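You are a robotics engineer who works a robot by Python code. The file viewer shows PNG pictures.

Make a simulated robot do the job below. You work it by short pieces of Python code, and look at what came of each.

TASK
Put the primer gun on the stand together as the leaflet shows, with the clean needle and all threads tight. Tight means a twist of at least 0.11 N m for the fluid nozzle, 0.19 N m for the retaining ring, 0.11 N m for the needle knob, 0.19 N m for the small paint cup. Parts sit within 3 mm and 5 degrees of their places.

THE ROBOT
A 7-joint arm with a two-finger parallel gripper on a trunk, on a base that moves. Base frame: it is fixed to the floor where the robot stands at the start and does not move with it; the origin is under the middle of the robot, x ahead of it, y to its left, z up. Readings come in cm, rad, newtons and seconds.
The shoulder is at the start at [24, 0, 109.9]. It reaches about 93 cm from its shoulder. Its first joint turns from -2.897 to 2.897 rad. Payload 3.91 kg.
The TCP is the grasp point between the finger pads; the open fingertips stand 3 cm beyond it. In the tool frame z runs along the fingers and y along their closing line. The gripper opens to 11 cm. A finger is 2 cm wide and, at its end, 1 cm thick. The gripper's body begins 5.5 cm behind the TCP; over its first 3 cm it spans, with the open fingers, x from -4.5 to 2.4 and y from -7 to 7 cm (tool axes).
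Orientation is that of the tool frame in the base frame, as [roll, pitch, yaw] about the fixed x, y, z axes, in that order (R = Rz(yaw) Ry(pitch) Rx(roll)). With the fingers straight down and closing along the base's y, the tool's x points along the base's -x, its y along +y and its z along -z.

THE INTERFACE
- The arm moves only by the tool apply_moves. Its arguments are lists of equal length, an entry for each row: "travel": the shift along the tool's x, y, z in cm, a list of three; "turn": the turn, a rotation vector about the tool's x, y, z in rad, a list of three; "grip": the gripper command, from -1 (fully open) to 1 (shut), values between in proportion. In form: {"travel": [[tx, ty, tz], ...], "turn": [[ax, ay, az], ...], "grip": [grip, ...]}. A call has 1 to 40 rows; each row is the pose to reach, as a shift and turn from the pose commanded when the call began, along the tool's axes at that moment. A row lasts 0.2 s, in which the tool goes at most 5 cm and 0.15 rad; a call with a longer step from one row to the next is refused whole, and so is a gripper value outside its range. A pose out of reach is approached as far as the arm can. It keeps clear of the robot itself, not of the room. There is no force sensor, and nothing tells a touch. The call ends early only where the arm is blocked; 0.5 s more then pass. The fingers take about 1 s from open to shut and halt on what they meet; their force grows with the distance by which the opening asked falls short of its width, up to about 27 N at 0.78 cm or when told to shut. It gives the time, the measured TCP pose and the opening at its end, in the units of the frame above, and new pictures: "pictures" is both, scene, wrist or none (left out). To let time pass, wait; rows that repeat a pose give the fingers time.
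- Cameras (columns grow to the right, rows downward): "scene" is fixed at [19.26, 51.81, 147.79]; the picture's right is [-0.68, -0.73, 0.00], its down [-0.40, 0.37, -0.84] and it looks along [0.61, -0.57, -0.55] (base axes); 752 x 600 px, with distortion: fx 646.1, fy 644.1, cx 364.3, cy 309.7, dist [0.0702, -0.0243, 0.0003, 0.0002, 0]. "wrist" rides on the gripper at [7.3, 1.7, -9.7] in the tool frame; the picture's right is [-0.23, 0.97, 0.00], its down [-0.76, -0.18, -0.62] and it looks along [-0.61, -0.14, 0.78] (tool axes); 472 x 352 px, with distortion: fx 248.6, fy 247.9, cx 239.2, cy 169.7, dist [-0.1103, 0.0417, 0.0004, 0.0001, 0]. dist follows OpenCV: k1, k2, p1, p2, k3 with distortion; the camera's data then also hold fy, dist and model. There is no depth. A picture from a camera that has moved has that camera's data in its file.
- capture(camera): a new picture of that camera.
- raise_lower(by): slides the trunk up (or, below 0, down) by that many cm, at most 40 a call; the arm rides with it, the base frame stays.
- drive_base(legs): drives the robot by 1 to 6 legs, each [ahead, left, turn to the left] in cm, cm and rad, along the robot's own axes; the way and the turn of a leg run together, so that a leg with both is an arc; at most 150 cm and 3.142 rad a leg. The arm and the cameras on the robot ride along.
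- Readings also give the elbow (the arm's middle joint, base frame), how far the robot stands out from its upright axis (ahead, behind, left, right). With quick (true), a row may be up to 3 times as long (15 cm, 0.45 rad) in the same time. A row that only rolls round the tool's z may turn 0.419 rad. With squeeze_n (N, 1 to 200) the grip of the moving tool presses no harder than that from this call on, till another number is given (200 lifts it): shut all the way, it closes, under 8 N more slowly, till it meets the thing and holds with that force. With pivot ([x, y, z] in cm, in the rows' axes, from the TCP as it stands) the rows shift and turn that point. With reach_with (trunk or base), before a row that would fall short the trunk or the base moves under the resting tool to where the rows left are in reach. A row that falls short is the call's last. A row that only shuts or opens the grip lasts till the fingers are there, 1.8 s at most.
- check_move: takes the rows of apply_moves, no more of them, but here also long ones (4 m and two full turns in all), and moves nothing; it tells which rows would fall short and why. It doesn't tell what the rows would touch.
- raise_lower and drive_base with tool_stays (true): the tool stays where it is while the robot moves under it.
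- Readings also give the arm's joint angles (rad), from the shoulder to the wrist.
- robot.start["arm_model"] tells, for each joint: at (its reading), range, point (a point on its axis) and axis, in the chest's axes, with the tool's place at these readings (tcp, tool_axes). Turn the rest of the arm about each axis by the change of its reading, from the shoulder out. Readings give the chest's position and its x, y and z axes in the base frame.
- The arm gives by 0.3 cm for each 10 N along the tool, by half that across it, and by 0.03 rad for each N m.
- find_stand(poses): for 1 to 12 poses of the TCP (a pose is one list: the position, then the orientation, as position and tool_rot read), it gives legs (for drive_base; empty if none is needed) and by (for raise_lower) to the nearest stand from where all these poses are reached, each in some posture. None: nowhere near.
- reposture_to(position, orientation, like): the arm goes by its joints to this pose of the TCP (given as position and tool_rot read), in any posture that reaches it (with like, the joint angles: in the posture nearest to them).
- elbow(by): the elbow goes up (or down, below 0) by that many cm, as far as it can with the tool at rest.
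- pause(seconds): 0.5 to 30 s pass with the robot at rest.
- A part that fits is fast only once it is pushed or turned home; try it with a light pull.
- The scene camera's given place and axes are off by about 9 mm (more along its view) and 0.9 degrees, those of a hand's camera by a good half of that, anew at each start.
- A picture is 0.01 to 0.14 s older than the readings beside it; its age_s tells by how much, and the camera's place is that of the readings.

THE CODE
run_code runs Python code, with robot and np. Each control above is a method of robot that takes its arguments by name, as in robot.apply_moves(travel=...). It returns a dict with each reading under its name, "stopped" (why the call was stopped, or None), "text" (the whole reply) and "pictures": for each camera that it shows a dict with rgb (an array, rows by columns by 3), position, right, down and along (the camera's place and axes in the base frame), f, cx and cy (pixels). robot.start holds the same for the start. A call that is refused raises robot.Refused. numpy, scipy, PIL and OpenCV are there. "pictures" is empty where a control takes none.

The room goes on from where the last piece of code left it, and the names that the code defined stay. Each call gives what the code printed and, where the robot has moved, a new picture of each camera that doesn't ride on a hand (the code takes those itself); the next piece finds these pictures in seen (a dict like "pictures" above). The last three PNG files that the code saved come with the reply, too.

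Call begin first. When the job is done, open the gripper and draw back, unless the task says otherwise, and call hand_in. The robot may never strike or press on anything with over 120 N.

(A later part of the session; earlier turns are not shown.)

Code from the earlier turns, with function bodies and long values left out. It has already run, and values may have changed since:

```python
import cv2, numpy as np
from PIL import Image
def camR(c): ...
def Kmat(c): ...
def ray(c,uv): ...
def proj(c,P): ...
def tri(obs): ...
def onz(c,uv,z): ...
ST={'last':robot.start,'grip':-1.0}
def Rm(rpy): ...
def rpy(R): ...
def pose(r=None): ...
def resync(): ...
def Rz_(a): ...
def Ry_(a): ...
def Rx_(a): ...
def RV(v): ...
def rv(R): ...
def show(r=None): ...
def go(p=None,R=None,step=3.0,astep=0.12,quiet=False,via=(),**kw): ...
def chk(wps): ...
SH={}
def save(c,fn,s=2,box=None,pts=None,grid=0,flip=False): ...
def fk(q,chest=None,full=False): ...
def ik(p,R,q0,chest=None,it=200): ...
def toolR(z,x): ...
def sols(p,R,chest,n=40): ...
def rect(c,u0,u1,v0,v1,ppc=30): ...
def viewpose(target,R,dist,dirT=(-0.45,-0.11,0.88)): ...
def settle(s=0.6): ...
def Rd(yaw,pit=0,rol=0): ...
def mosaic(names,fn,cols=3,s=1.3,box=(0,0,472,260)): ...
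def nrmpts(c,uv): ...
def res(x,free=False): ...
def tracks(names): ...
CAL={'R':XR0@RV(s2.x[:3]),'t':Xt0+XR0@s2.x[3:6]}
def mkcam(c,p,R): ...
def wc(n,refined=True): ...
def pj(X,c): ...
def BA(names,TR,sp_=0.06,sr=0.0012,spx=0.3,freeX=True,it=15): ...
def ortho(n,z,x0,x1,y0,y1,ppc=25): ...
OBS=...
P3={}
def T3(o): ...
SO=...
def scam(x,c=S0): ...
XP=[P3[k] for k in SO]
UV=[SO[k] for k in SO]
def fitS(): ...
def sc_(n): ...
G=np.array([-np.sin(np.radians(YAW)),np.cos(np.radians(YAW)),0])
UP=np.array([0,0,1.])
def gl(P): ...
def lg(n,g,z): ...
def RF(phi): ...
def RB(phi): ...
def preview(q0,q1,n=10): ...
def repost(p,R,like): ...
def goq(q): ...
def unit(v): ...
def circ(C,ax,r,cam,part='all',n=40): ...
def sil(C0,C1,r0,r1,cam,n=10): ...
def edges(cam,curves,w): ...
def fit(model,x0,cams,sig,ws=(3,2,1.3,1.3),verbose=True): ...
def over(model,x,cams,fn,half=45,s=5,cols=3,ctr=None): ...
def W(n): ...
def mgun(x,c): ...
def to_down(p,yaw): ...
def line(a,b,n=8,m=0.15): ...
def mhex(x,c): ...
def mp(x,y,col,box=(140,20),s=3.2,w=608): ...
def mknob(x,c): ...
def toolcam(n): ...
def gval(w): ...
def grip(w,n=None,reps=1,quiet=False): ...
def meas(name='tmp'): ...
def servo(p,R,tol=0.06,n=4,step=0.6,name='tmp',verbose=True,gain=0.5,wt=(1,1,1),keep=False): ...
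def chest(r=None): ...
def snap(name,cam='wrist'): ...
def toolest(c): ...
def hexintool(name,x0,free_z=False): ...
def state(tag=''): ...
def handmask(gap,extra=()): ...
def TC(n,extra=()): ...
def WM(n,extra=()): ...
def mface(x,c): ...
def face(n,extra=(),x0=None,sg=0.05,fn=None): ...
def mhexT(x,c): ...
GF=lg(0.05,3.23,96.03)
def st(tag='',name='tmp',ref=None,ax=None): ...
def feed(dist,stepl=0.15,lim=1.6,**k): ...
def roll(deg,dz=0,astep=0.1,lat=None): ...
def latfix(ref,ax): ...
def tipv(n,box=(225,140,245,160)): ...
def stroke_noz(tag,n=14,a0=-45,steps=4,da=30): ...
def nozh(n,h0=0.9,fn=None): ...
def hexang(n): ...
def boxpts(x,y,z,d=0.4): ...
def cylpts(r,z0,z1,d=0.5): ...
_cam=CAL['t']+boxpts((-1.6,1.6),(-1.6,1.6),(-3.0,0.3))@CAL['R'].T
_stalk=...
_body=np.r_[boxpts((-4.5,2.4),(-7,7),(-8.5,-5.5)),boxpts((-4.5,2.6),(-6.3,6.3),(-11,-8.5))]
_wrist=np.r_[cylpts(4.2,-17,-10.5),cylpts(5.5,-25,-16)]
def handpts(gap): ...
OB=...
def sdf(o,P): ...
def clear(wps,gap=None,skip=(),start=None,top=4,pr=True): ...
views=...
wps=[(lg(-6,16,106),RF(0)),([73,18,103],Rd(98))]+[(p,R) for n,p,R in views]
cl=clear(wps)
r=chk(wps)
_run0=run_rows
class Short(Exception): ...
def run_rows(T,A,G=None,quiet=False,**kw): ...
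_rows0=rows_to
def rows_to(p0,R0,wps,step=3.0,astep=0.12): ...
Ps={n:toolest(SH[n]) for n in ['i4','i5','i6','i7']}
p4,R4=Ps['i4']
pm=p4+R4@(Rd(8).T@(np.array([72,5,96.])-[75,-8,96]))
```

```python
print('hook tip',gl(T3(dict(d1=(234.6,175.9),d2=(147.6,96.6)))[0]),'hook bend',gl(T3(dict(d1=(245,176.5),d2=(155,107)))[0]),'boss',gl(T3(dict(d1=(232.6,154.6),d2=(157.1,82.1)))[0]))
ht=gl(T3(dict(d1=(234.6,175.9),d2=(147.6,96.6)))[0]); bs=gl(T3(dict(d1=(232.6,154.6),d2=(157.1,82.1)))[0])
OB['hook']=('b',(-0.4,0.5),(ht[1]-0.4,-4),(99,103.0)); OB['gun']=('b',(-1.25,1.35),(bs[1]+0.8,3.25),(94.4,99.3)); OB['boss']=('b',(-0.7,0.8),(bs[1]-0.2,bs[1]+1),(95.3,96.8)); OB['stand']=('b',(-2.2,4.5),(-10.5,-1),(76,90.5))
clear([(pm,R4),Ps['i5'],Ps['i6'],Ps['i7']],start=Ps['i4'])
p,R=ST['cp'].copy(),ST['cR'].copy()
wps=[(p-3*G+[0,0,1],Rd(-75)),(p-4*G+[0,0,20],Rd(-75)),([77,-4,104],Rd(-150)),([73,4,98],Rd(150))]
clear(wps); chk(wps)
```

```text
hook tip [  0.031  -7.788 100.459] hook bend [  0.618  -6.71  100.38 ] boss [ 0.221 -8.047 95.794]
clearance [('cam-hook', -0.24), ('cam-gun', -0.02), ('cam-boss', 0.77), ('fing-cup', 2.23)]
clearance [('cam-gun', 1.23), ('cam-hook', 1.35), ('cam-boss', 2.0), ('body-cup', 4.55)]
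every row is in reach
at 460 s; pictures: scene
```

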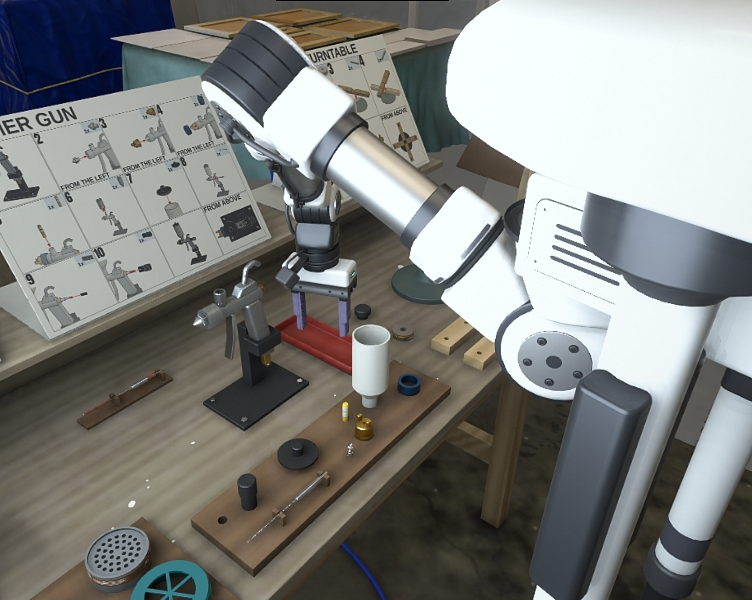

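```python
p,R=ST['cp'].copy(),ST['cR'].copy()
go(p-2.5*G,R,step=0.8,quiet=True)
for p_,R_ in wps: go(p_,R_,step=2,quiet=True)
show()
views=[('i5',[71,5,88],Rd(190)),('i6',[71,5,88],Rd(70)),('i7',[71.5,5,88],Rd(-20))]
w2=[([71,5,96],Rd(190))]+[(p,R) for n,p,R in views]
cl=clear(w2); r=chk(w2)
if cl>1 and 'every row' in r['text']:
    go(*w2[0],quiet=True)
    for nm,p,R in views:
        go(p,R,step=2,astep=0.14,quiet=True); settle(); state(nm); SH[nm]=SH['tmp']; print(ST['last']['joint angles'],ST['last']['elbow'])
    mosaic([v[0] for v in views],'m.png',2,2)
```

```text
t 470.3 pos [73.08  3.99 98.12] err(mm) [ 0.8 -0.1  1.2] rerr(tool,mrad) [-1.6  2.   0.4] gap 6.52 q [-1.18, 1.613, 1.428, 2.416, 1.436, 1.632, -0.717] stop None
clearance [('fing-cup', 2.57), ('body-cup', 2.7), ('fing-cap', 4.0), ('fing-filter', 4.12)]
every row is in reach
i5 p [71.25  4.94 88.02] p-cmd(tool,mm) [ 2.3  1.  -0.2] fk-cmd [ 2.8  1.2 -0.4] rot(mrad) [-0.7 -0.7  2. ] gap 6.52 chest z 114.83
[-1.236, 1.508, 1.768, 2.461, 1.763, 1.496, -1.412] [56.28, 37.59, 111.97]
i6 p [70.98  4.89 88.15] p-cmd(tool,mm) [ 1.1 -0.2 -1.5] fk-cmd [ 1.2 -0.3 -1.8] rot(mrad) [-0.6 -5.   0. ] gap 6.52 chest z 113.78
[-1.203, 1.684, 1.792, 2.477, 1.679, 1.349, 0.646] [57.24, 37.18, 116.94]
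i7 p [71.43  4.87 88.16] p-cmd(tool,mm) [ 0.2 -1.4 -1.6] fk-cmd [-0.4 -1.3 -1.1] rot(mrad) [-3.7 -3.3  0.6] gap 6.52 chest z 113.94
[-1.18, 1.754, 1.827, 2.463, 1.66, 1.269, 2.218] [58.07, 36.64, 119.74]
at 481 s; pictures: scene, m.png
```

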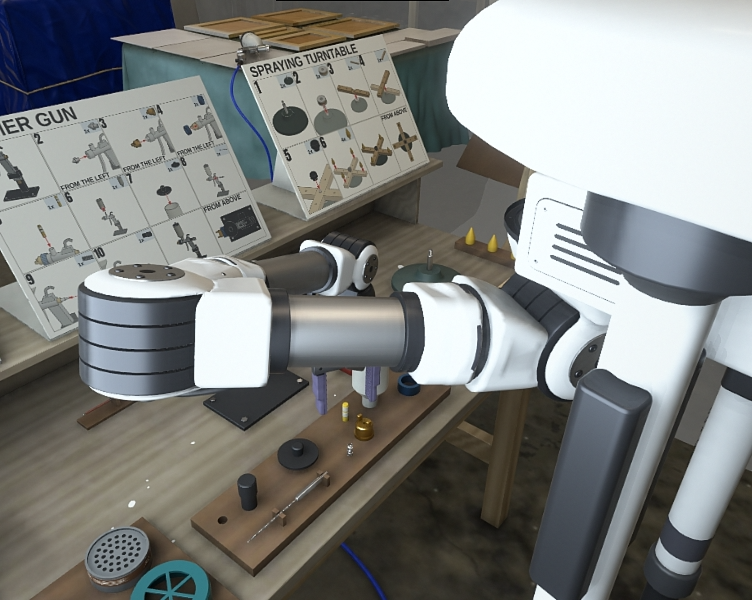

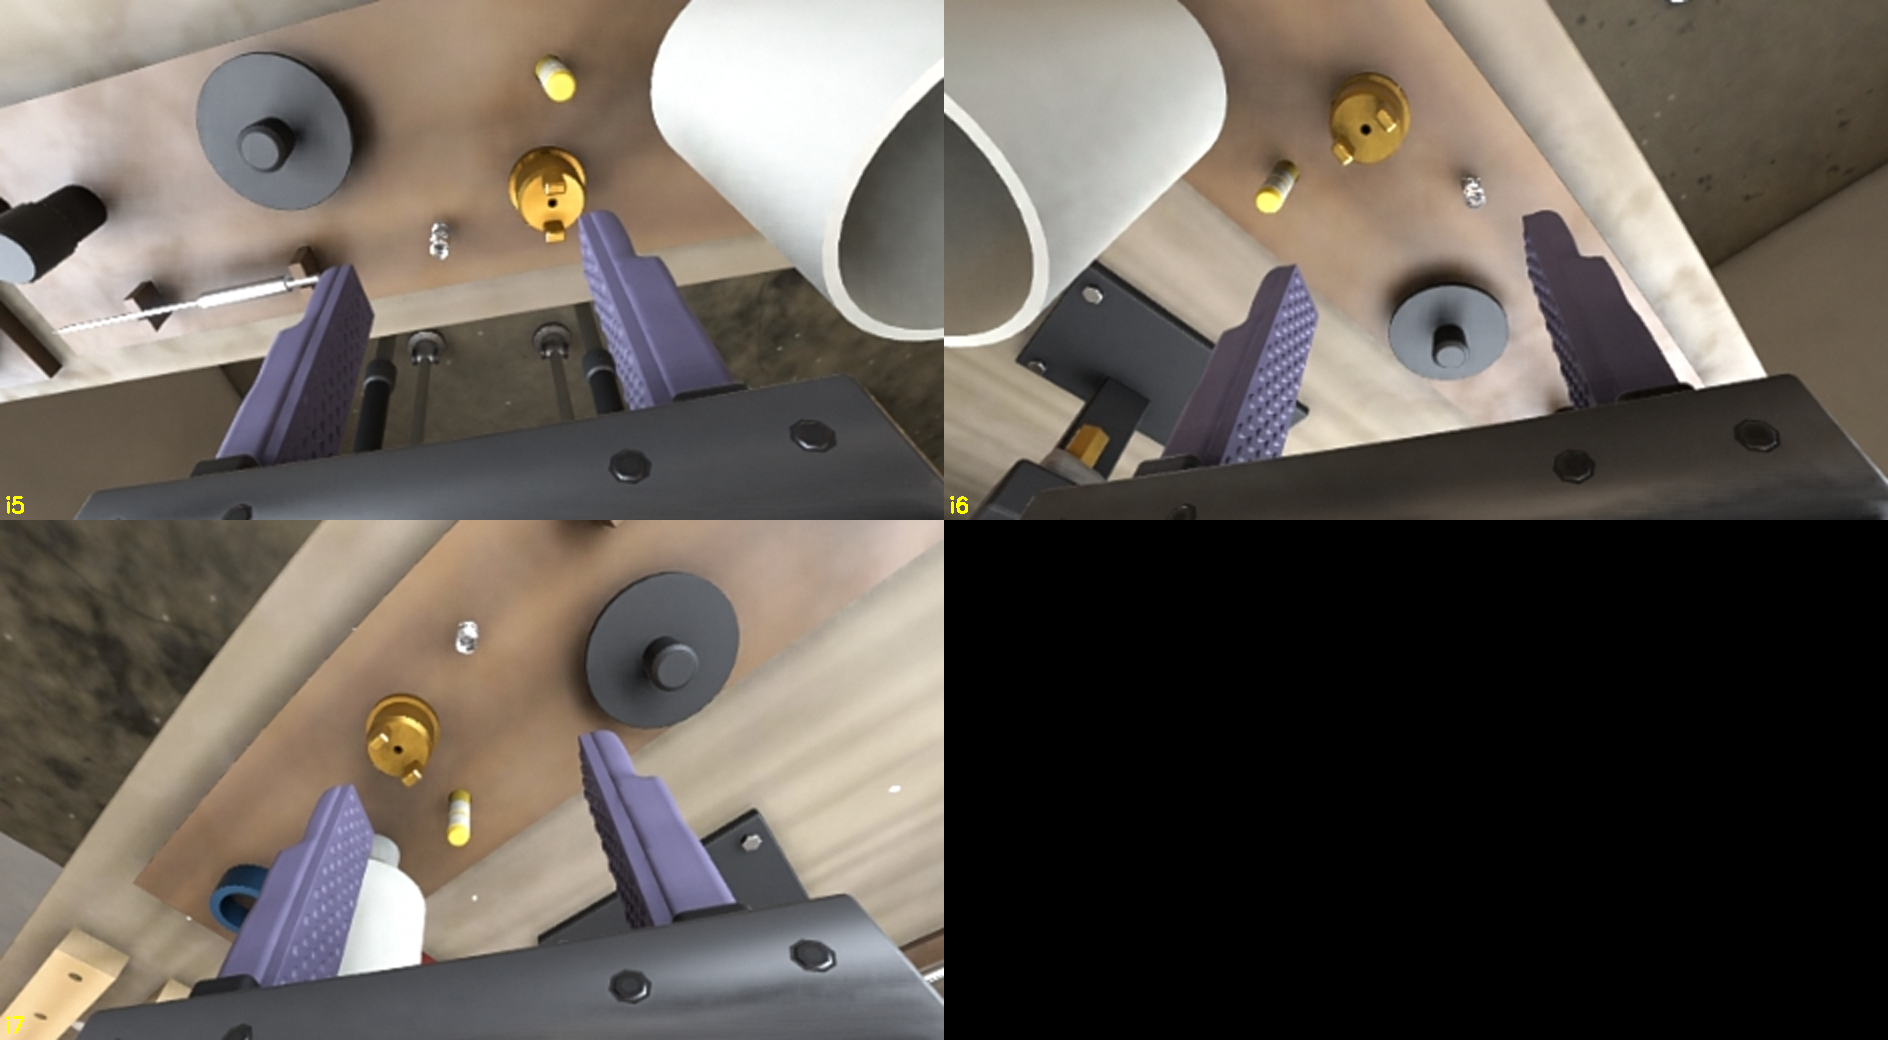

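```python
# refresh scene calibration with the updated points
for k,o in OBS.items(): P3[k],e=T3(o)
keys=[k for k in SO if k not in('cuptop','ntip','washer')]
XP=[P3[k] for k in keys]+XP[len(SO):]; UV=[SO[k] for k in keys]+UV[len(SO):]; XP.append(GF); UV.append((203.7,318.4))
SX=fitS(); print(SX,np.round(proj(scam(SX),XP)-UV,1).tolist())
def SC(n): c=sc_(n); c['name']=n; return c
BZ=77.58
V=lambda x,y,z: np.array([x,y,z],float)
def mcap(x,c):
    cx,cy,zt,rt,rf,zf=x
    return [circ(V(cx,cy,zt),UP,0.2,c,n=10),circ(V(cx,cy,BZ),UP,rf,c,'near'),circ(V(cx,cy,zt),UP,rt,c,n=30)]
cc=[WM(n) for n in ['i1','i5','i6','i7','d8']]
print(T3(dict(i5=(275.6,101.0),i6=(210.4,64.5),i7=(198.6,114.3))))
xc=fit(mcap,[71.0,1.85,79.9,1.1,1.48,78],cc,[.3,.3,.3,.2,.2,.2])
over(mcap,xc,cc+[SC('S0')],'p1.png',32,9)
def mcup(x,c):
    cx,cy,zt,r,ri,zb=x; cv=[circ(V(cx,cy,zt),UP,ri,c,n=50),circ(V(cx,cy,zt),UP,r,c,'far',n=50)]
    if c['name'] not in('i4','i1'): cv+=sil(V(cx,cy,zb+0.3),V(cx,cy,zt-0.3),r,r,c)+[circ(V(cx,cy,zb),UP,r,c,'near')]
    return cv
print(T3(dict(i2=(219.8,169.0),i3=(169.6,113.5),i4=(233.3,49.5))),tri([(W('i2'),(219.8,169.0)),(SC('S0'),(370.9,334.6))]))
cu=[WM(n) for n in ['i1','i2','i3','i4','i5','i6','d4','d5']]+[SC('S0')]
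xu=fit(mcup,[75.45,-4.4,90.9,2.75,2.5,81.8],cu,[.3,.3,.5,.2,.2,.5],ws=(5,4,3,2,1.3))
over(mcup,xu,cu,'p2.png',95,3)
```

```text
[ 0.006  0.004 -0.012 -1.744  0.472 -0.425] [[-0.2, 0.5], [0.3, -0.4], [-0.3, -0.1], [-0.1, -0.2], [-0.3, 0.2], [-0.6, -1.4], [-0.5, -0.0], [0.3, 0.5], [0.4, 1.2], [-0.0, -0.3], [0.2, 0.7], [0.3, 0.1], [0.3, 0.1], [0.2, 0.1], [-0.2, -0.9], [-0.0, -0.2], [-0.1, -0.2], [-0.0, -0.1], [0.1, -0.0], [0.1, 0.0], [-0.1, -0.1], [0.0, -0.1], [-0.1, 0.1], [0.1, -0.0], [0.2, 0.4]]
(array([70.97 ,  1.773, 79.756]), [0.03, 0.03, 0.04])
fit [70.977  1.757 79.769  1.205  1.426 78.   ] sd [0.005 0.005 0.015 0.005 0.007 0.2  ] med 0.3 282
(array([75.635, -3.624, 90.457]), [0.17, 0.09, 0.1]) (array([75.542, -3.841, 91.034]), [0.15, 0.15])
fit [75.683 -3.934 91.071  2.79   2.736 81.088] sd [0.004 0.004 0.005 0.005 0.004 0.031] med 0.44 680
at 481 s; pictures: p1.png, p2.png
```

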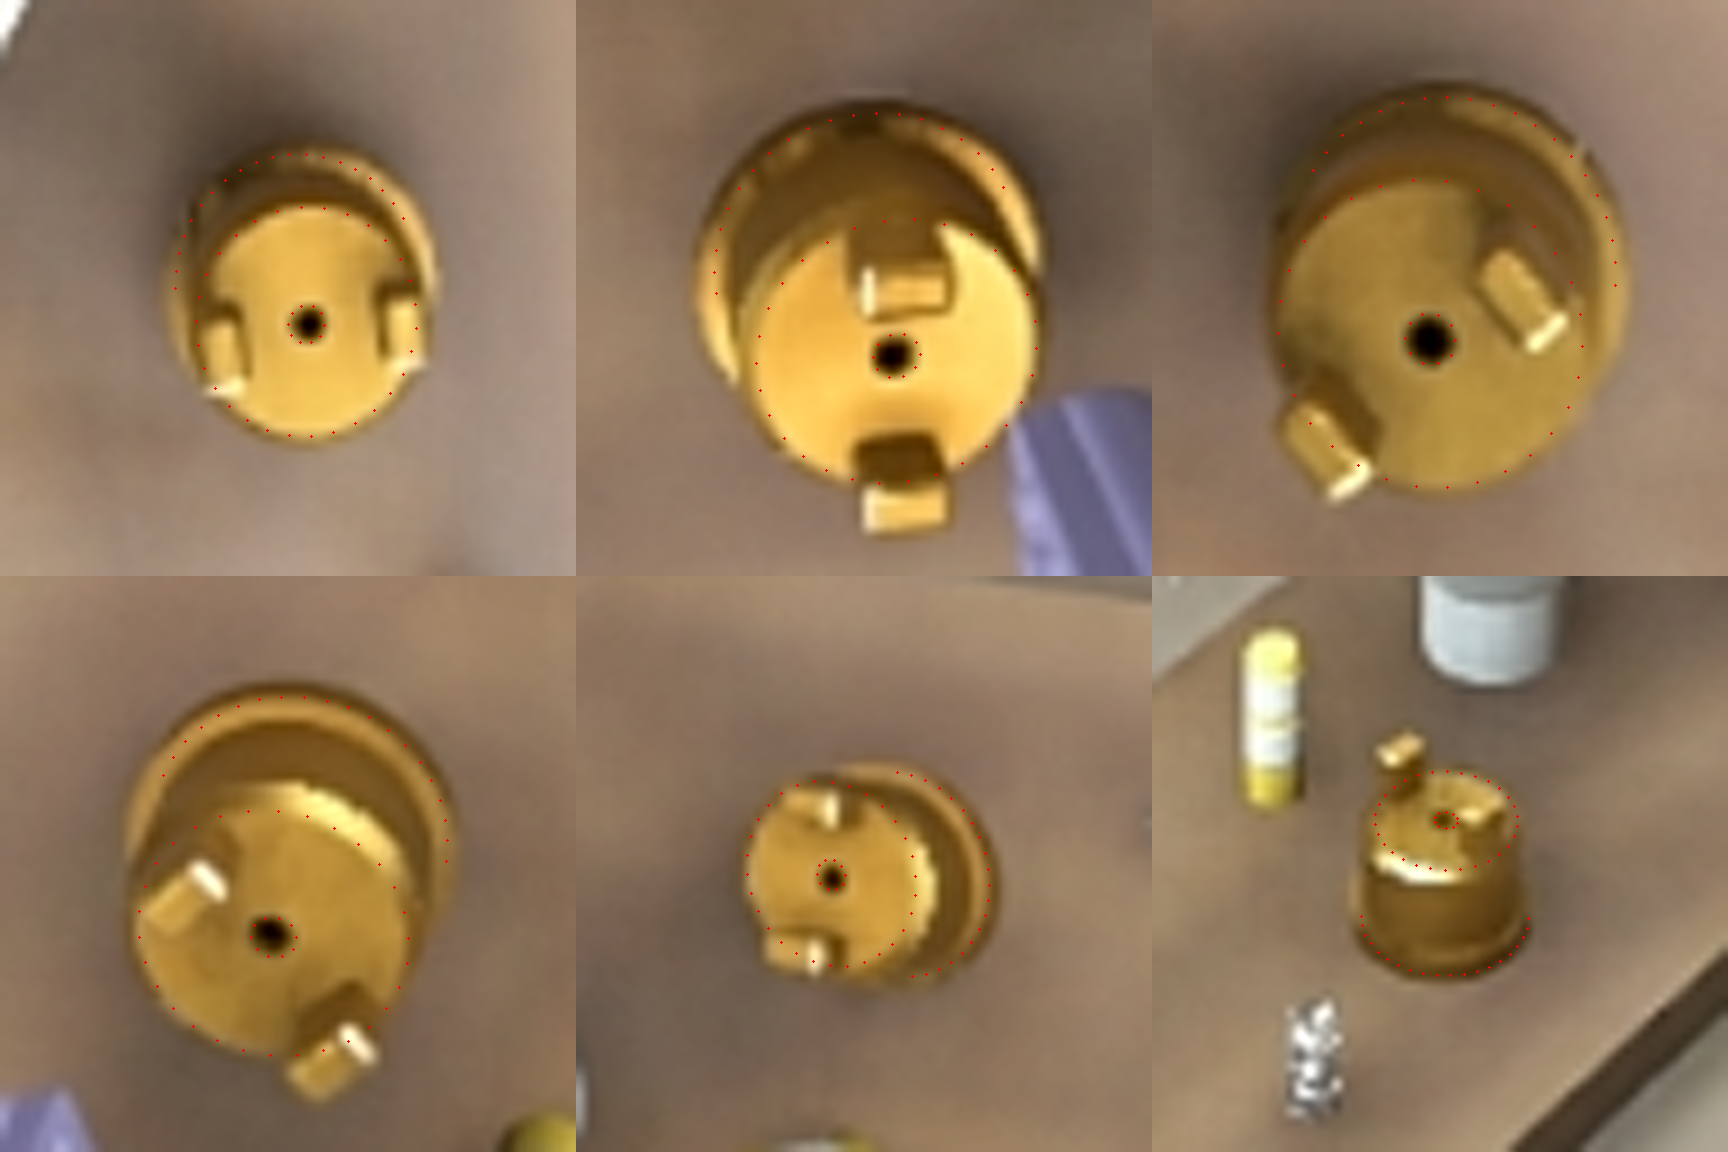

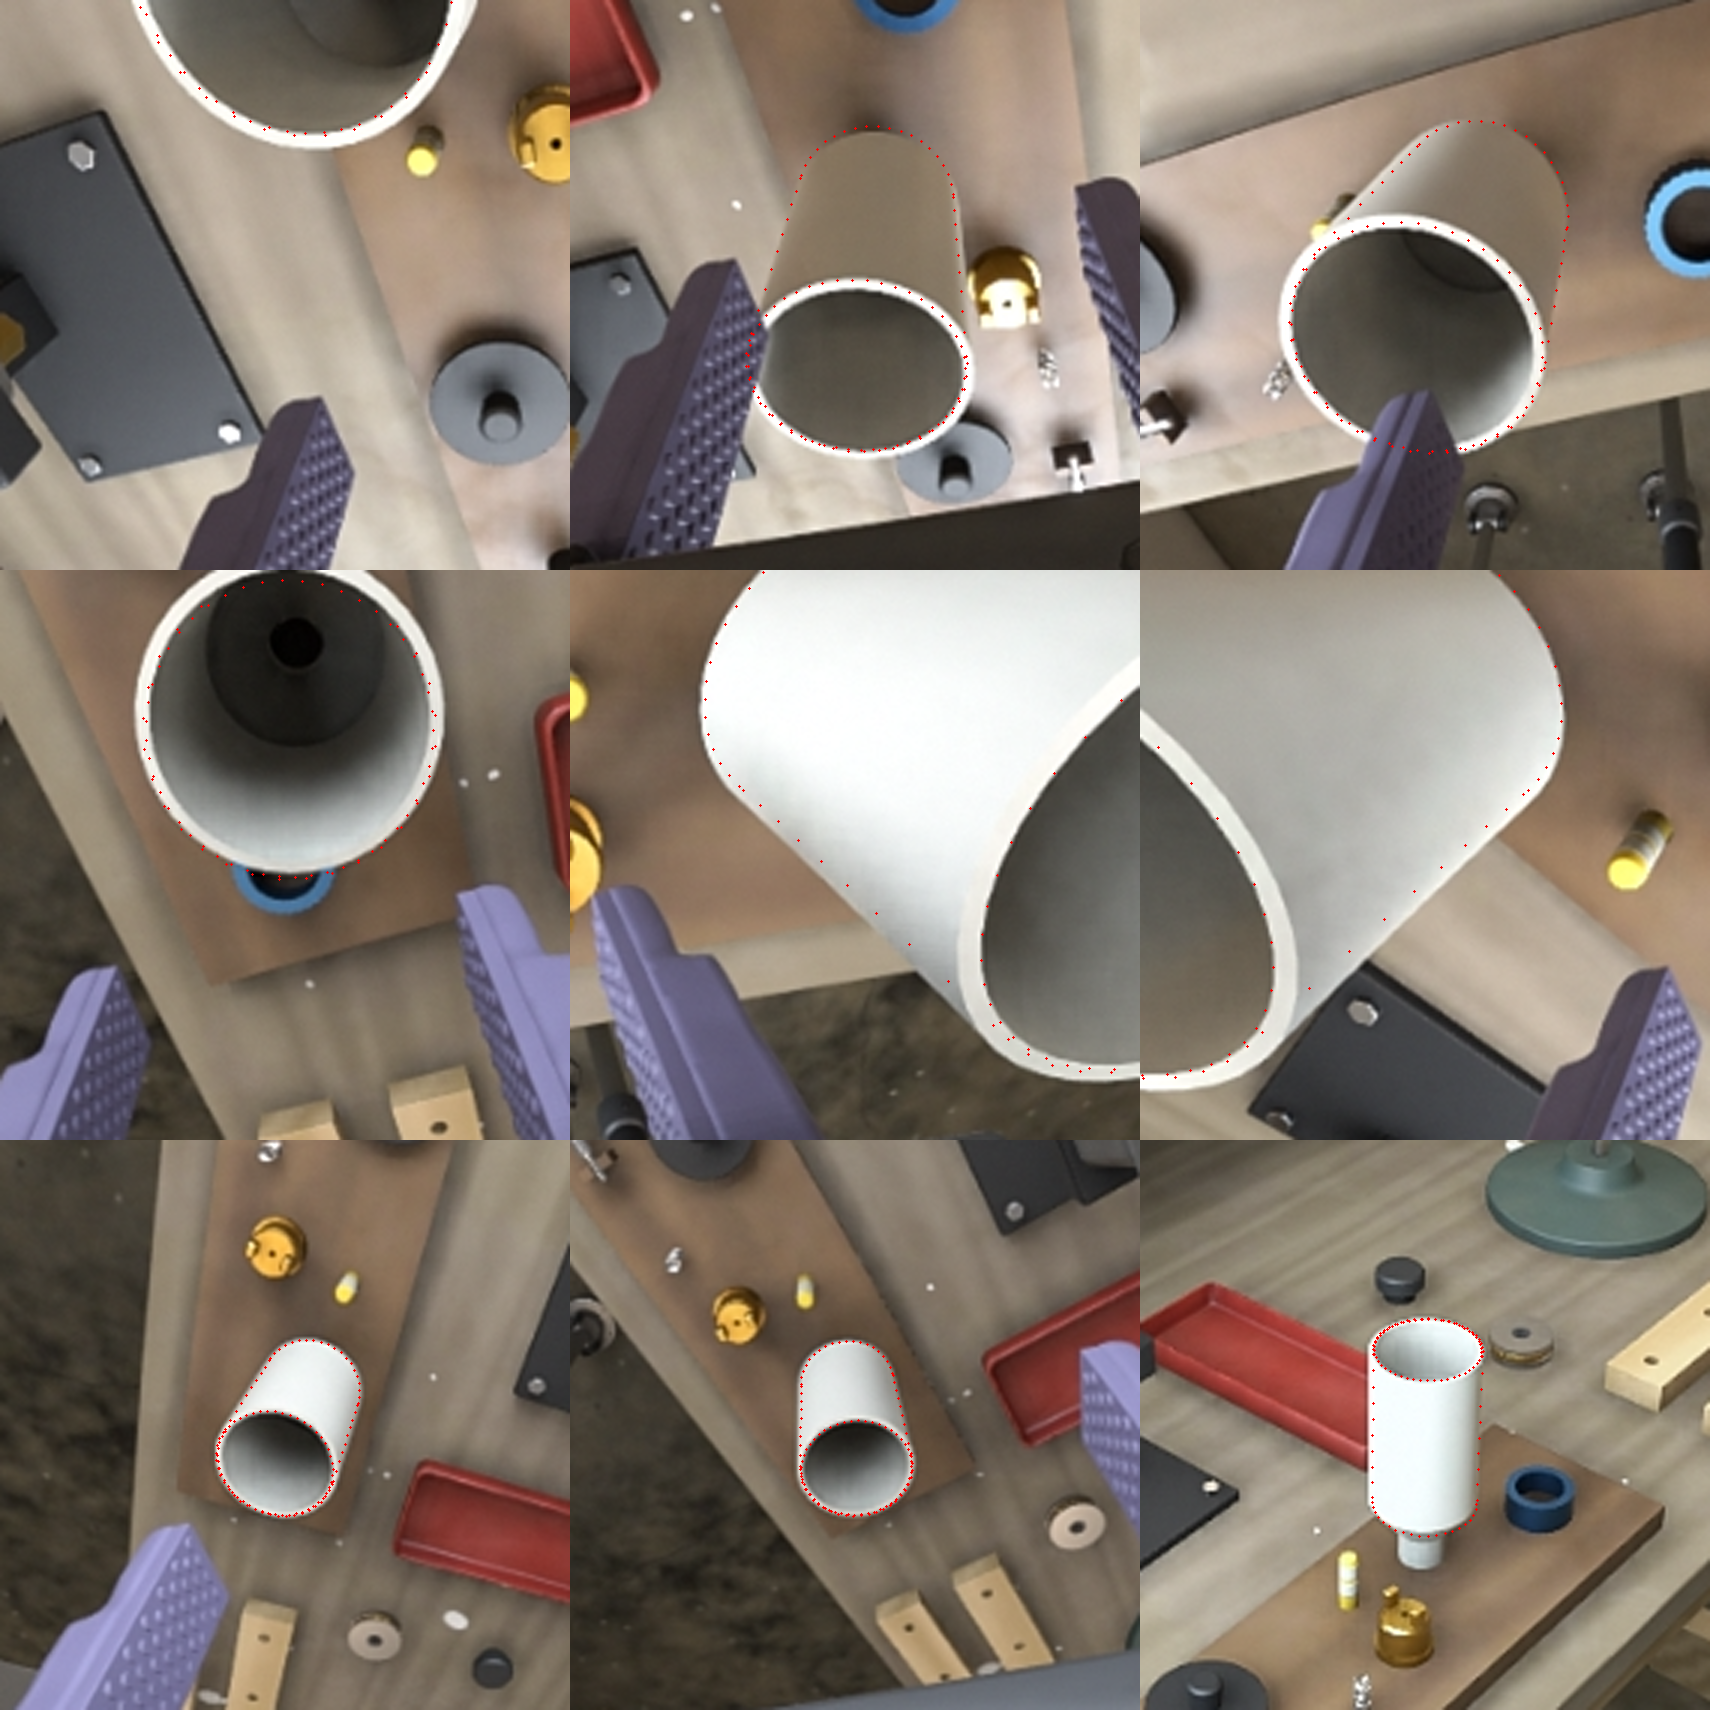

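```python
xu=fit(mcup,[75.68,-3.95,91.05,2.96,2.7,81.5],cu,[.3,.3,.5,.2,.2,.5],ws=(2,1.5,1.3))
def mring(x,c):
    cx,cy,zt,r,ri=x; return [circ(V(cx,cy,zt),UP,ri,c),circ(V(cx,cy,zt),UP,r,c,'far'),circ(V(cx,cy,BZ),UP,r,c,'near')]
cr=[WM(n) for n in ['i2','i3','a1','a2']]+[SC('S0')]
print(T3(dict(i2=(232,35.5),i3=(265.5,76))))
xr=fit(mring,[74.2,-11.55,79.4,1.95,1.4],cr,[.3,.3,.5,.2,.2],ws=(3,2,1.3)); over(mring,xr,cr,'p1.png',32,9)
def mhorn(x,c):
    cx,cy,zt,th,rr=x; u=V(np.cos(th),np.sin(th),0); v=np.cross(UP,u); cv=[]
    for sg in (1,-1):
        C=V(cx,cy,zt)+sg*rr*u; q=[C+a*0.17*u+b*0.33*v for a,b in [(1,1),(1,-1),(-1,-1),(-1,1),(1,1)]]; cv+=[line(q[k],q[k+1],5,0.25) for k in range(4)]
    return cv
xo=fit(mhorn,[70.98,1.76,80.6,np.radians(8.4),0.9],cc[:4],[.1,.1,.3,.2,.2],ws=(2,1.5,1.3)); print(np.degrees(xo[3])); over(mhorn,xo,cc[:4],'p2.png',22,10,4)
OB['cup']=('v',xu[0],xu[1],3.0,80.5,91.15); OB['cupneck']=('v',xu[0],xu[1],1.3,77.5,81); OB['ring']=('v',xr[0],xr[1],2.0,77.5,79.5); OB['cap']=('v',70.98,1.76,1.55,77.5,80.7)
for yaw in (88,93,98.4,103,108):
    print(yaw,end=' '); clear([([70.98,1.76,81.3],Rd(yaw))],gap=3.8,skip=('cap','board'),start=([70.98,1.76,90],Rd(yaw)))
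```

```text
fit [75.68  -3.824 91.077  2.902  2.644 81.53 ] sd [0.003 0.003 0.005 0.003 0.003 0.019] med 0.19 701
(array([ 73.942, -11.199,  78.962]), [0.01, 0.01])
fit [ 74.17  -11.522  78.761   1.866   1.438] sd [0.009 0.009 0.024 0.009 0.009] med 0.48 341
fit [70.95   1.809 80.757  0.05   0.959] sd [0.005 0.006 0.014 0.006 0.005] med 0.23 160
2.8702293705357205
88 clearance [('body-cup', -0.18), ('fing-filter', 0.58), ('wrist-cup', 0.66), ('fing-cup', 1.63)]
93 clearance [('body-cup', 0.22), ('fing-filter', 0.58), ('wrist-cup', 0.66), ('cam-cup', 1.61)]
98.4 clearance [('fing-filter', 0.56), ('body-cup', 0.61), ('wrist-cup', 0.66), ('cam-cup', 1.06)]
103 clearance [('fing-filter', 0.52), ('cam-cup', 0.58), ('wrist-cup', 0.66), ('body-cup', 0.9)]
108 clearance [('cam-cup', 0.08), ('fing-filter', 0.49), ('wrist-cup', 0.66), ('body-cup', 1.16)]
at 481 s; pictures: p1.png, p2.png
```

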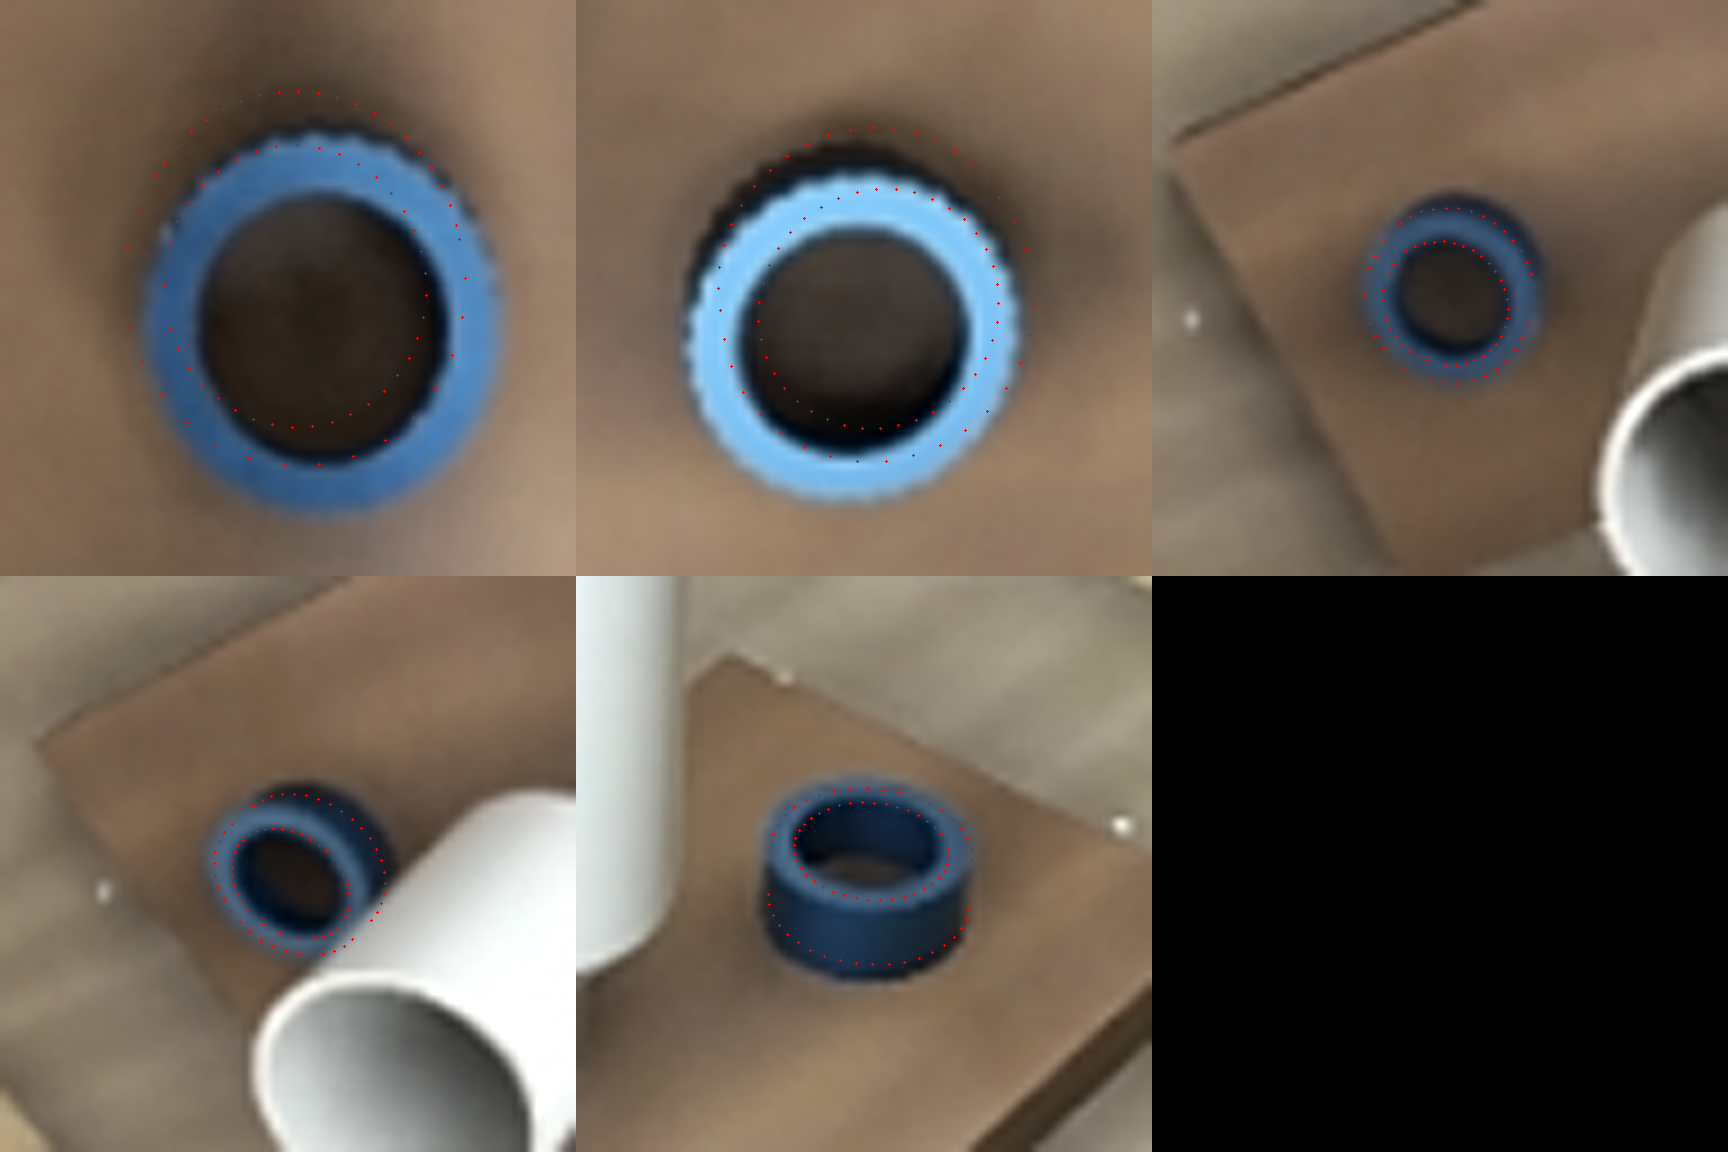

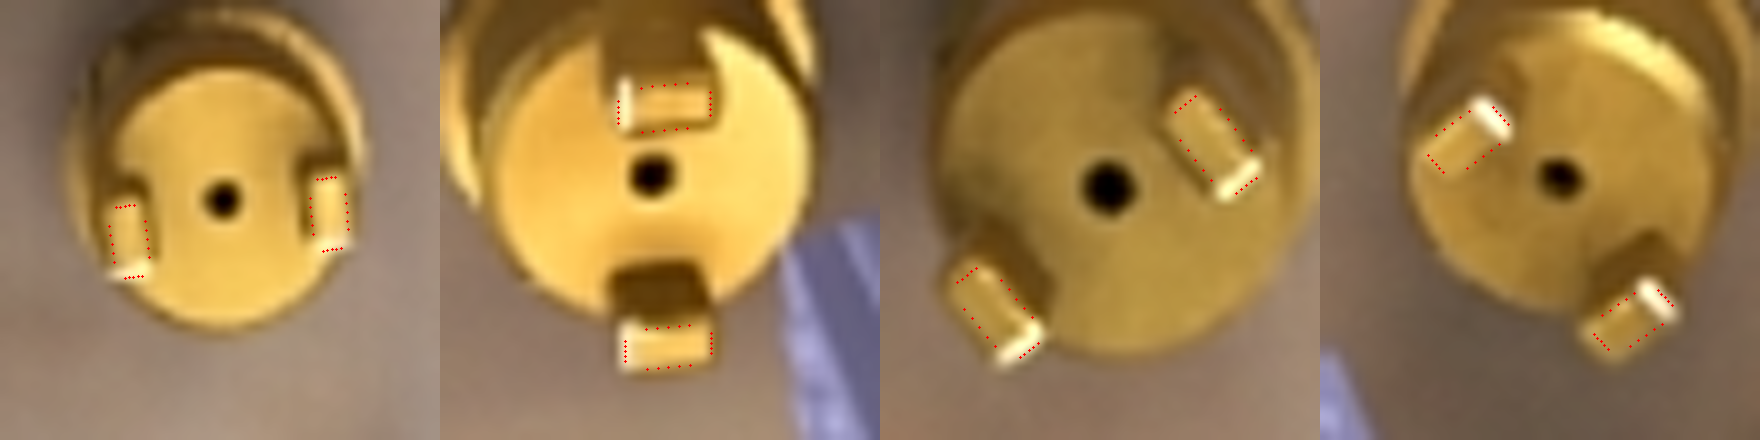

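```python
xr=fit(mring,[73.94,-11.2,79.2,1.95,1.38],cr,[.3,.3,.5,.2,.2],ws=(2,1.5,1.3)); OB['ring']=('v',xr[0],xr[1],2.0,77.5,79.5); OB['cup']=('v',xu[0],xu[1],2.93,80.5,91.15)
CAP=V(70.97,1.77,79.77); Rg=Rd(100.5)
def mcap2(x,c):
    cx,cy,zt=x[:3]; return [circ(V(cx,cy,zt),UP,0.17,c,n=14),circ(V(cx,cy,BZ),UP,1.55,c,'near',n=50)]+mhorn([cx,cy,80.76,x[3],0.96],c)
def capin(n,fn=None):
    c=WM(n); x=fit(mcap2,[*CAP,0.05],[c],[.3,.3,.001,.1],verbose=False,ws=(3,2,1.3)); p,R=c['T']
    if fn: over(mcap2,x,[c],fn,45,7)
    return R.T@(x[:3]-p),x
grip(3.5,quiet=True)
wps=[([71,5,90],Rd(40)),([70.5,3,89],Rg),([70.97,1.77,88],Rg),([70.97,1.77,81.35],Rg)]
clear(wps,skip=('cap','board')); chk(wps)
for p,R in wps[:3]: go(p,R,step=1,quiet=True)
settle(); state(); print(capin('tmp'))
go([70.97,1.77,84.5],step=0.4,quiet=True); settle(); state(); d,x=capin('tmp','p1.png'); print(d,x); save('tmp','p2.png',2)
```

```text
fit [ 73.938 -11.152  79.284   1.901   1.373] sd [0.006 0.006 0.015 0.007 0.006] med 0.17 381
clearance [('fing-filter', 0.68), ('wrist-cup', 0.73), ('body-cup', 0.83), ('cam-cup', 0.92)]
every row is in reach
 p [70.93  1.89 88.19] p-cmd(tool,mm) [-1.3  0.2 -1.9] fk-cmd [-1.2 -0.4 -2.6] rot(mrad) [ 2.2 -3.4  1.4] gap 3.55 chest z 113.85
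(array([ 0.089, -0.058,  8.416]), array([71.013,  1.848, 79.77 ,  0.066]))
 p [70.9   1.7  84.58] p-cmd(tool,mm) [ 0.6  0.8 -0.8] fk-cmd [ 0.9  1.4 -0.9] rot(mrad) [ 1.1 -4.   2.8] gap 3.55 chest z 113.85
[-0.138 -0.105  4.809] [70.982  1.875 79.77   0.07 ]
at 491 s; pictures: scene, p1.png, p2.png
```

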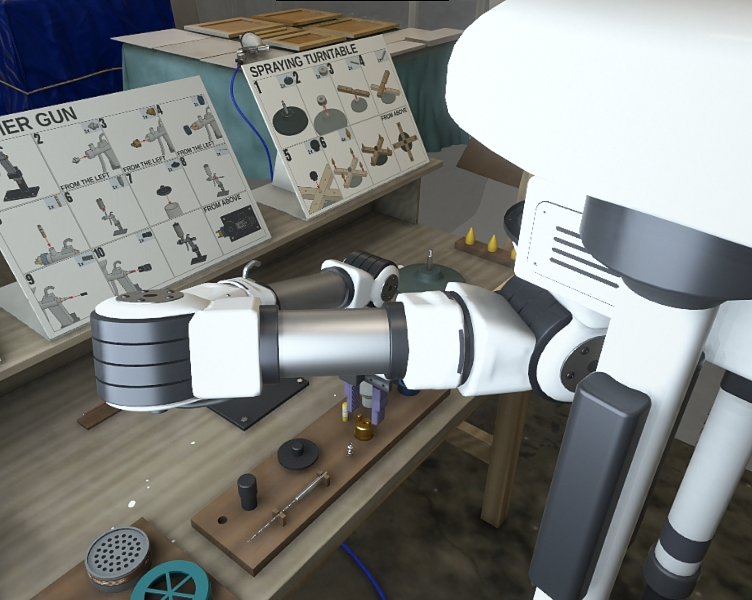

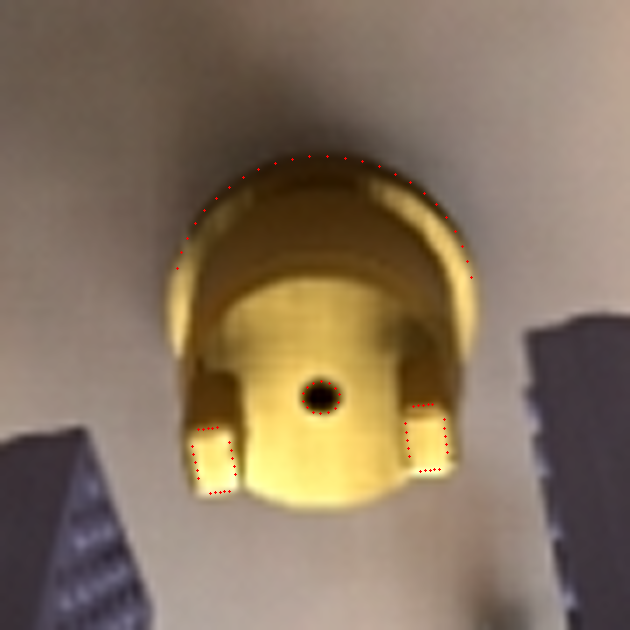

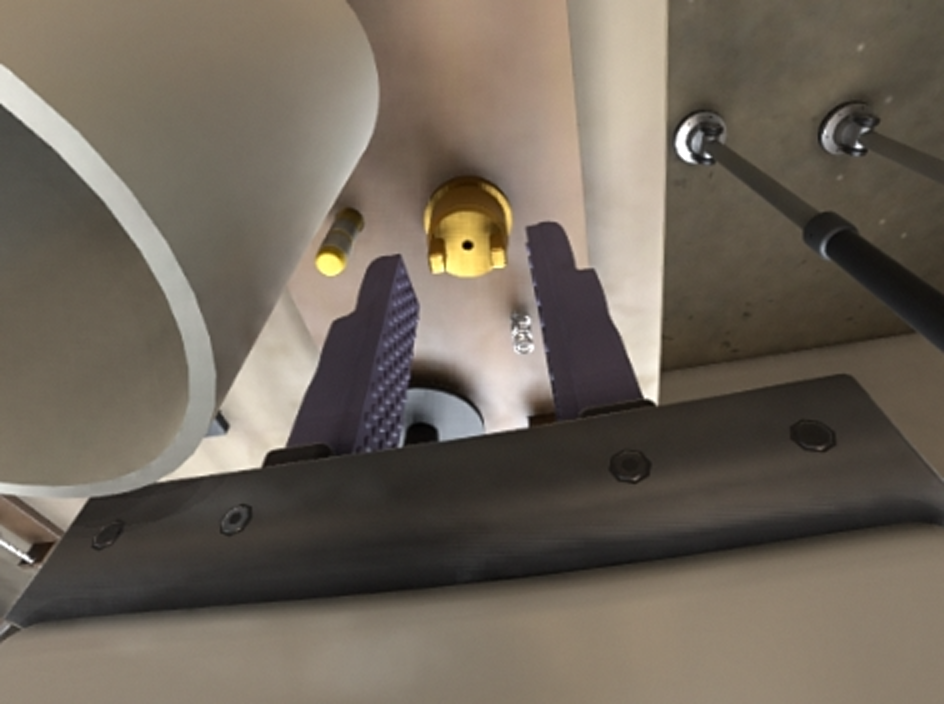

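```python
go(ST['cp']+Rg@V(-0.06,-0.05,2.2),step=0.25,quiet=True); settle(); state(); d,x=capin('tmp'); print(d,x)
go(ST['cp']+Rg@V(0.5*d[0],0.7*d[1],0.9),step=0.2,quiet=True); settle(); state(); d,x=capin('tmp'); print(d,x)
if max(abs(d[:2]))>0.06:
    go(ST['cp']+Rg@V(0.6*d[0],0.8*d[1],0),step=0.2,quiet=True); settle(); state(); d,x=capin('tmp'); print(d,x)
SH['j0']=SH['tmp']
grip(0,n=14,quiet=True); state('closed'); SH['j1']=SH['tmp']; print(capin('j1'))
go(ST['cp']+[0,0,0.8],step=0.1,quiet=True); settle(); state('up'); SH['j2']=SH['tmp']
mosaic(['j0','j1','j2'],'m.png',3,5,(175,80,295,200))
```

```text
p [70.91  1.83 82.46] p-cmd(tool,mm) [-0.1  1.  -1.6] fk-cmd [ 0.3  0.6 -2.5] rot(mrad) [ 2.  -3.7  2.8] gap 3.55 chest z 113.85
[-0.01  -0.049  2.69 ] [70.96   1.855 79.77   0.069]
 p [71.14  1.9  81.56] p-cmd(tool,mm) [-0.3 -1.  -1.6] fk-cmd [-0.3 -1.4 -2.1] rot(mrad) [ 2.3 -3.9  1.6] gap 3.55 chest z 113.85
[-0.001  0.138  1.793] [71.002  1.883 79.77   0.041]
 p [71.01  1.89 81.59] p-cmd(tool,mm) [-0.5 -0.8 -1.9] fk-cmd [-0.4 -1.2 -2.4] rot(mrad) [ 2.3 -3.3  0.5] gap 3.55 chest z 113.85
[0.001 0.007 1.822] [71.003  1.896 79.77   0.025]
closed p [71.    1.86 81.59] p-cmd(tool,mm) [-0.1 -0.7 -1.9] fk-cmd [ 0.2 -1.1 -2.4] rot(mrad) [ 2.3 -3.3  1.5] gap 2.6 chest z 113.85
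(array([0.027, 0.011, 1.822]), array([70.998,  1.835, 79.77 , -0.056]))
up p [70.93  1.92 82.3 ] p-cmd(tool,mm) [-0.8 -0.2 -1. ] fk-cmd [-0.7 -0.2 -0.9] rot(mrad) [ 1.8 -3.4  1.9] gap 2.6 chest z 113.85
at 501 s; pictures: scene, m.png
```

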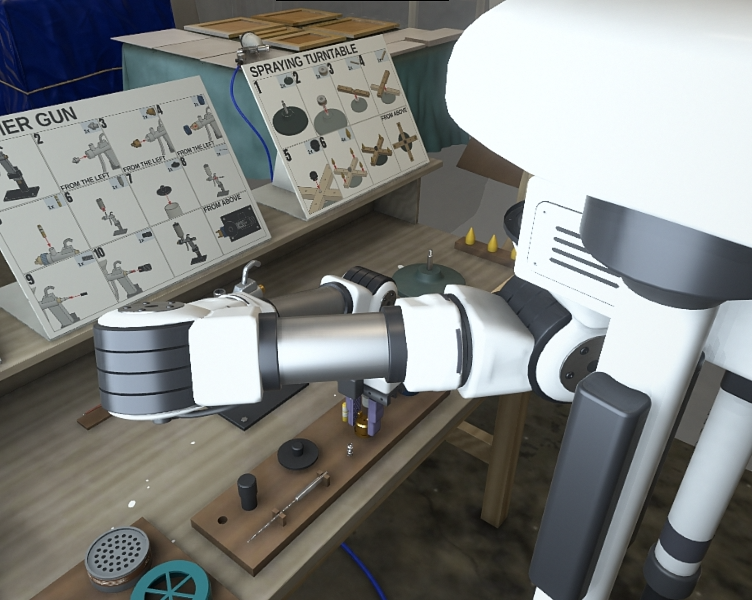

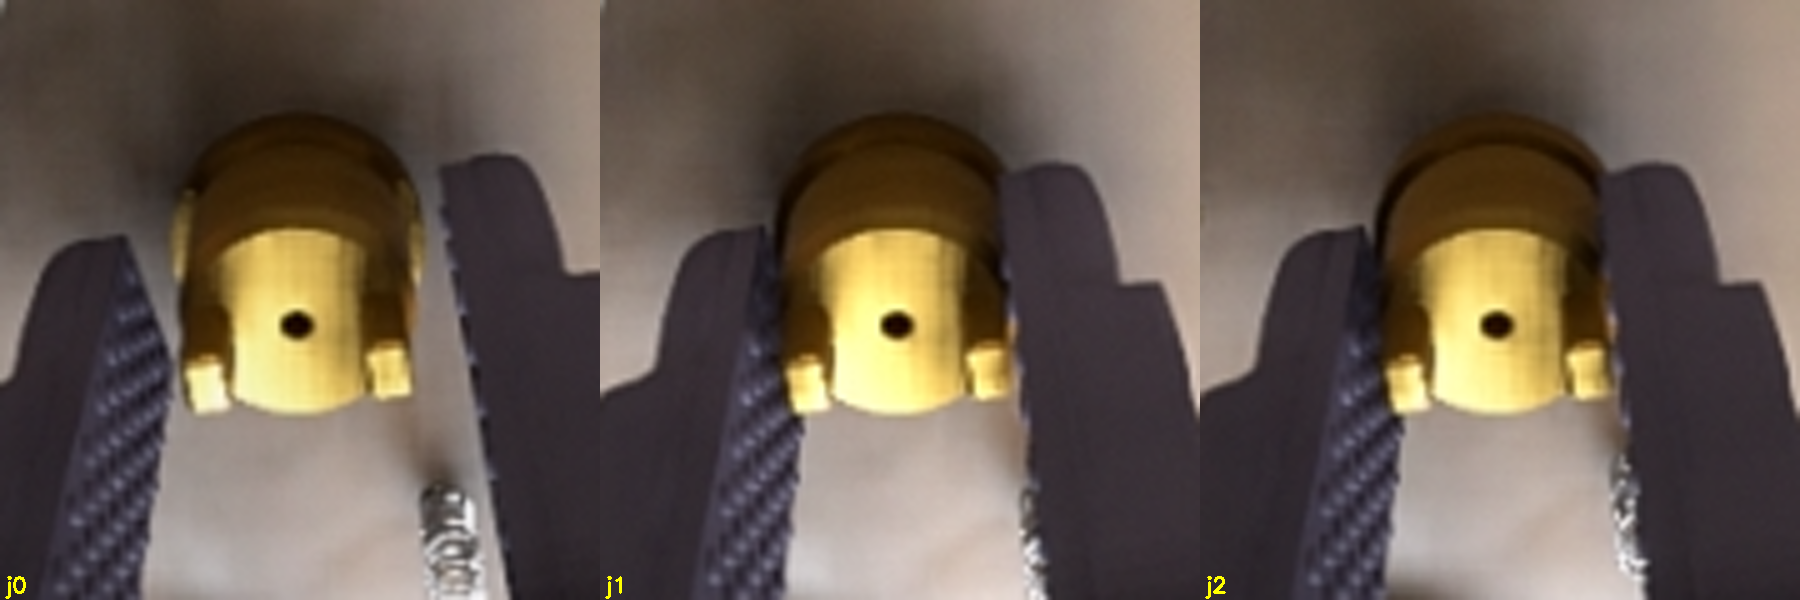

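```python
OB.pop('cap'); OB['noz']=('b',(-1,1.1),(3.2,5.1),(95,97.1))
go(ST['cp']+[0,0,6],step=0.5,quiet=True)
wps=[([71,4,97],Rg),([73,22,103],Rd(98)),(lg(-5,15,103),RF(0)),(GF+8.5*G,RF(-7.3))]
cl=clear(wps); r=chk(wps); assert cl>0.5 and 'every row' in r['text']
for p,R in wps: go(p,R,step=1.8,astep=0.1,quiet=True)
settle(); st('pre','j3'); snap('sj3','scene')
EXC=[(0.8,3.7,1.36),(3.6,4.0,1.58)]
print(face('j3',EXC,fn='p1.png'))
def mcapT(x,c):
    cx,cy,th,fx,fy=x; u=V(np.cos(th),np.sin(th),0); v=np.cross(UP,u); cv=[circ(V(cx,cy,1.82),UP,0.17,c,n=14),circ(V(fx,fy,4.01),UP,1.55,c,'near',n=50)]
    for sg in (1,-1):
        C=V(cx,cy,0.83)+sg*0.96*u; q=[C+a*0.17*u+b*0.33*v for a,b in [(1,1),(1,-1),(-1,-1),(-1,1),(1,1)]]; cv+=[line(q[k],q[k+1],5,0.25) for k in range(4)]
    return cv
for n in ['j0','j2','j3']:
    xt=fit(mcapT,[0,0,np.radians(97.3),0,0],[TC(n)],[.2,.2,.1,.2,.2],ws=(2,1.3)); print(np.degrees(xt[2]))
over(mcapT,xt,[TC('j3')],'p2.png',45,8); save('sj3','p3.png',8,(120,270,260,380))
```

```text
clearance [('fing-cup', 2.84), ('wrist-resp', 3.03), ('fing-noz', 3.63), ('body-cup', 4.06)]
every row is in reach
pre t513.7 dist 8.47 cmd 8.50 dev(tool,mm) [ 1.5 -0.5  0.3] rot [-1.5 -9.6  3.5] fkroll 3.6 gap 2.6 q7 1.379
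(array([ 0.064,  3.226, 96.025]), array([-0.071,  0.021,  8.474]))
fit [-0.032 -0.001  1.712  0.05   0.013] sd [0.008 0.006 0.01  0.009 0.01 ] med 0.18 78
98.11274487133053
fit [-0.006 -0.006  1.773  0.036  0.033] sd [0.013 0.01  0.019 0.012 0.015] med 0.16 48
101.5849207499012
fit [0.048 0.001 1.814 0.038 0.028] sd [0.016 0.011 0.022 0.009 0.013] med 0.15 48
103.91015723445318
at 514 s; pictures: scene, p1.png, p2.png, p3.png
```

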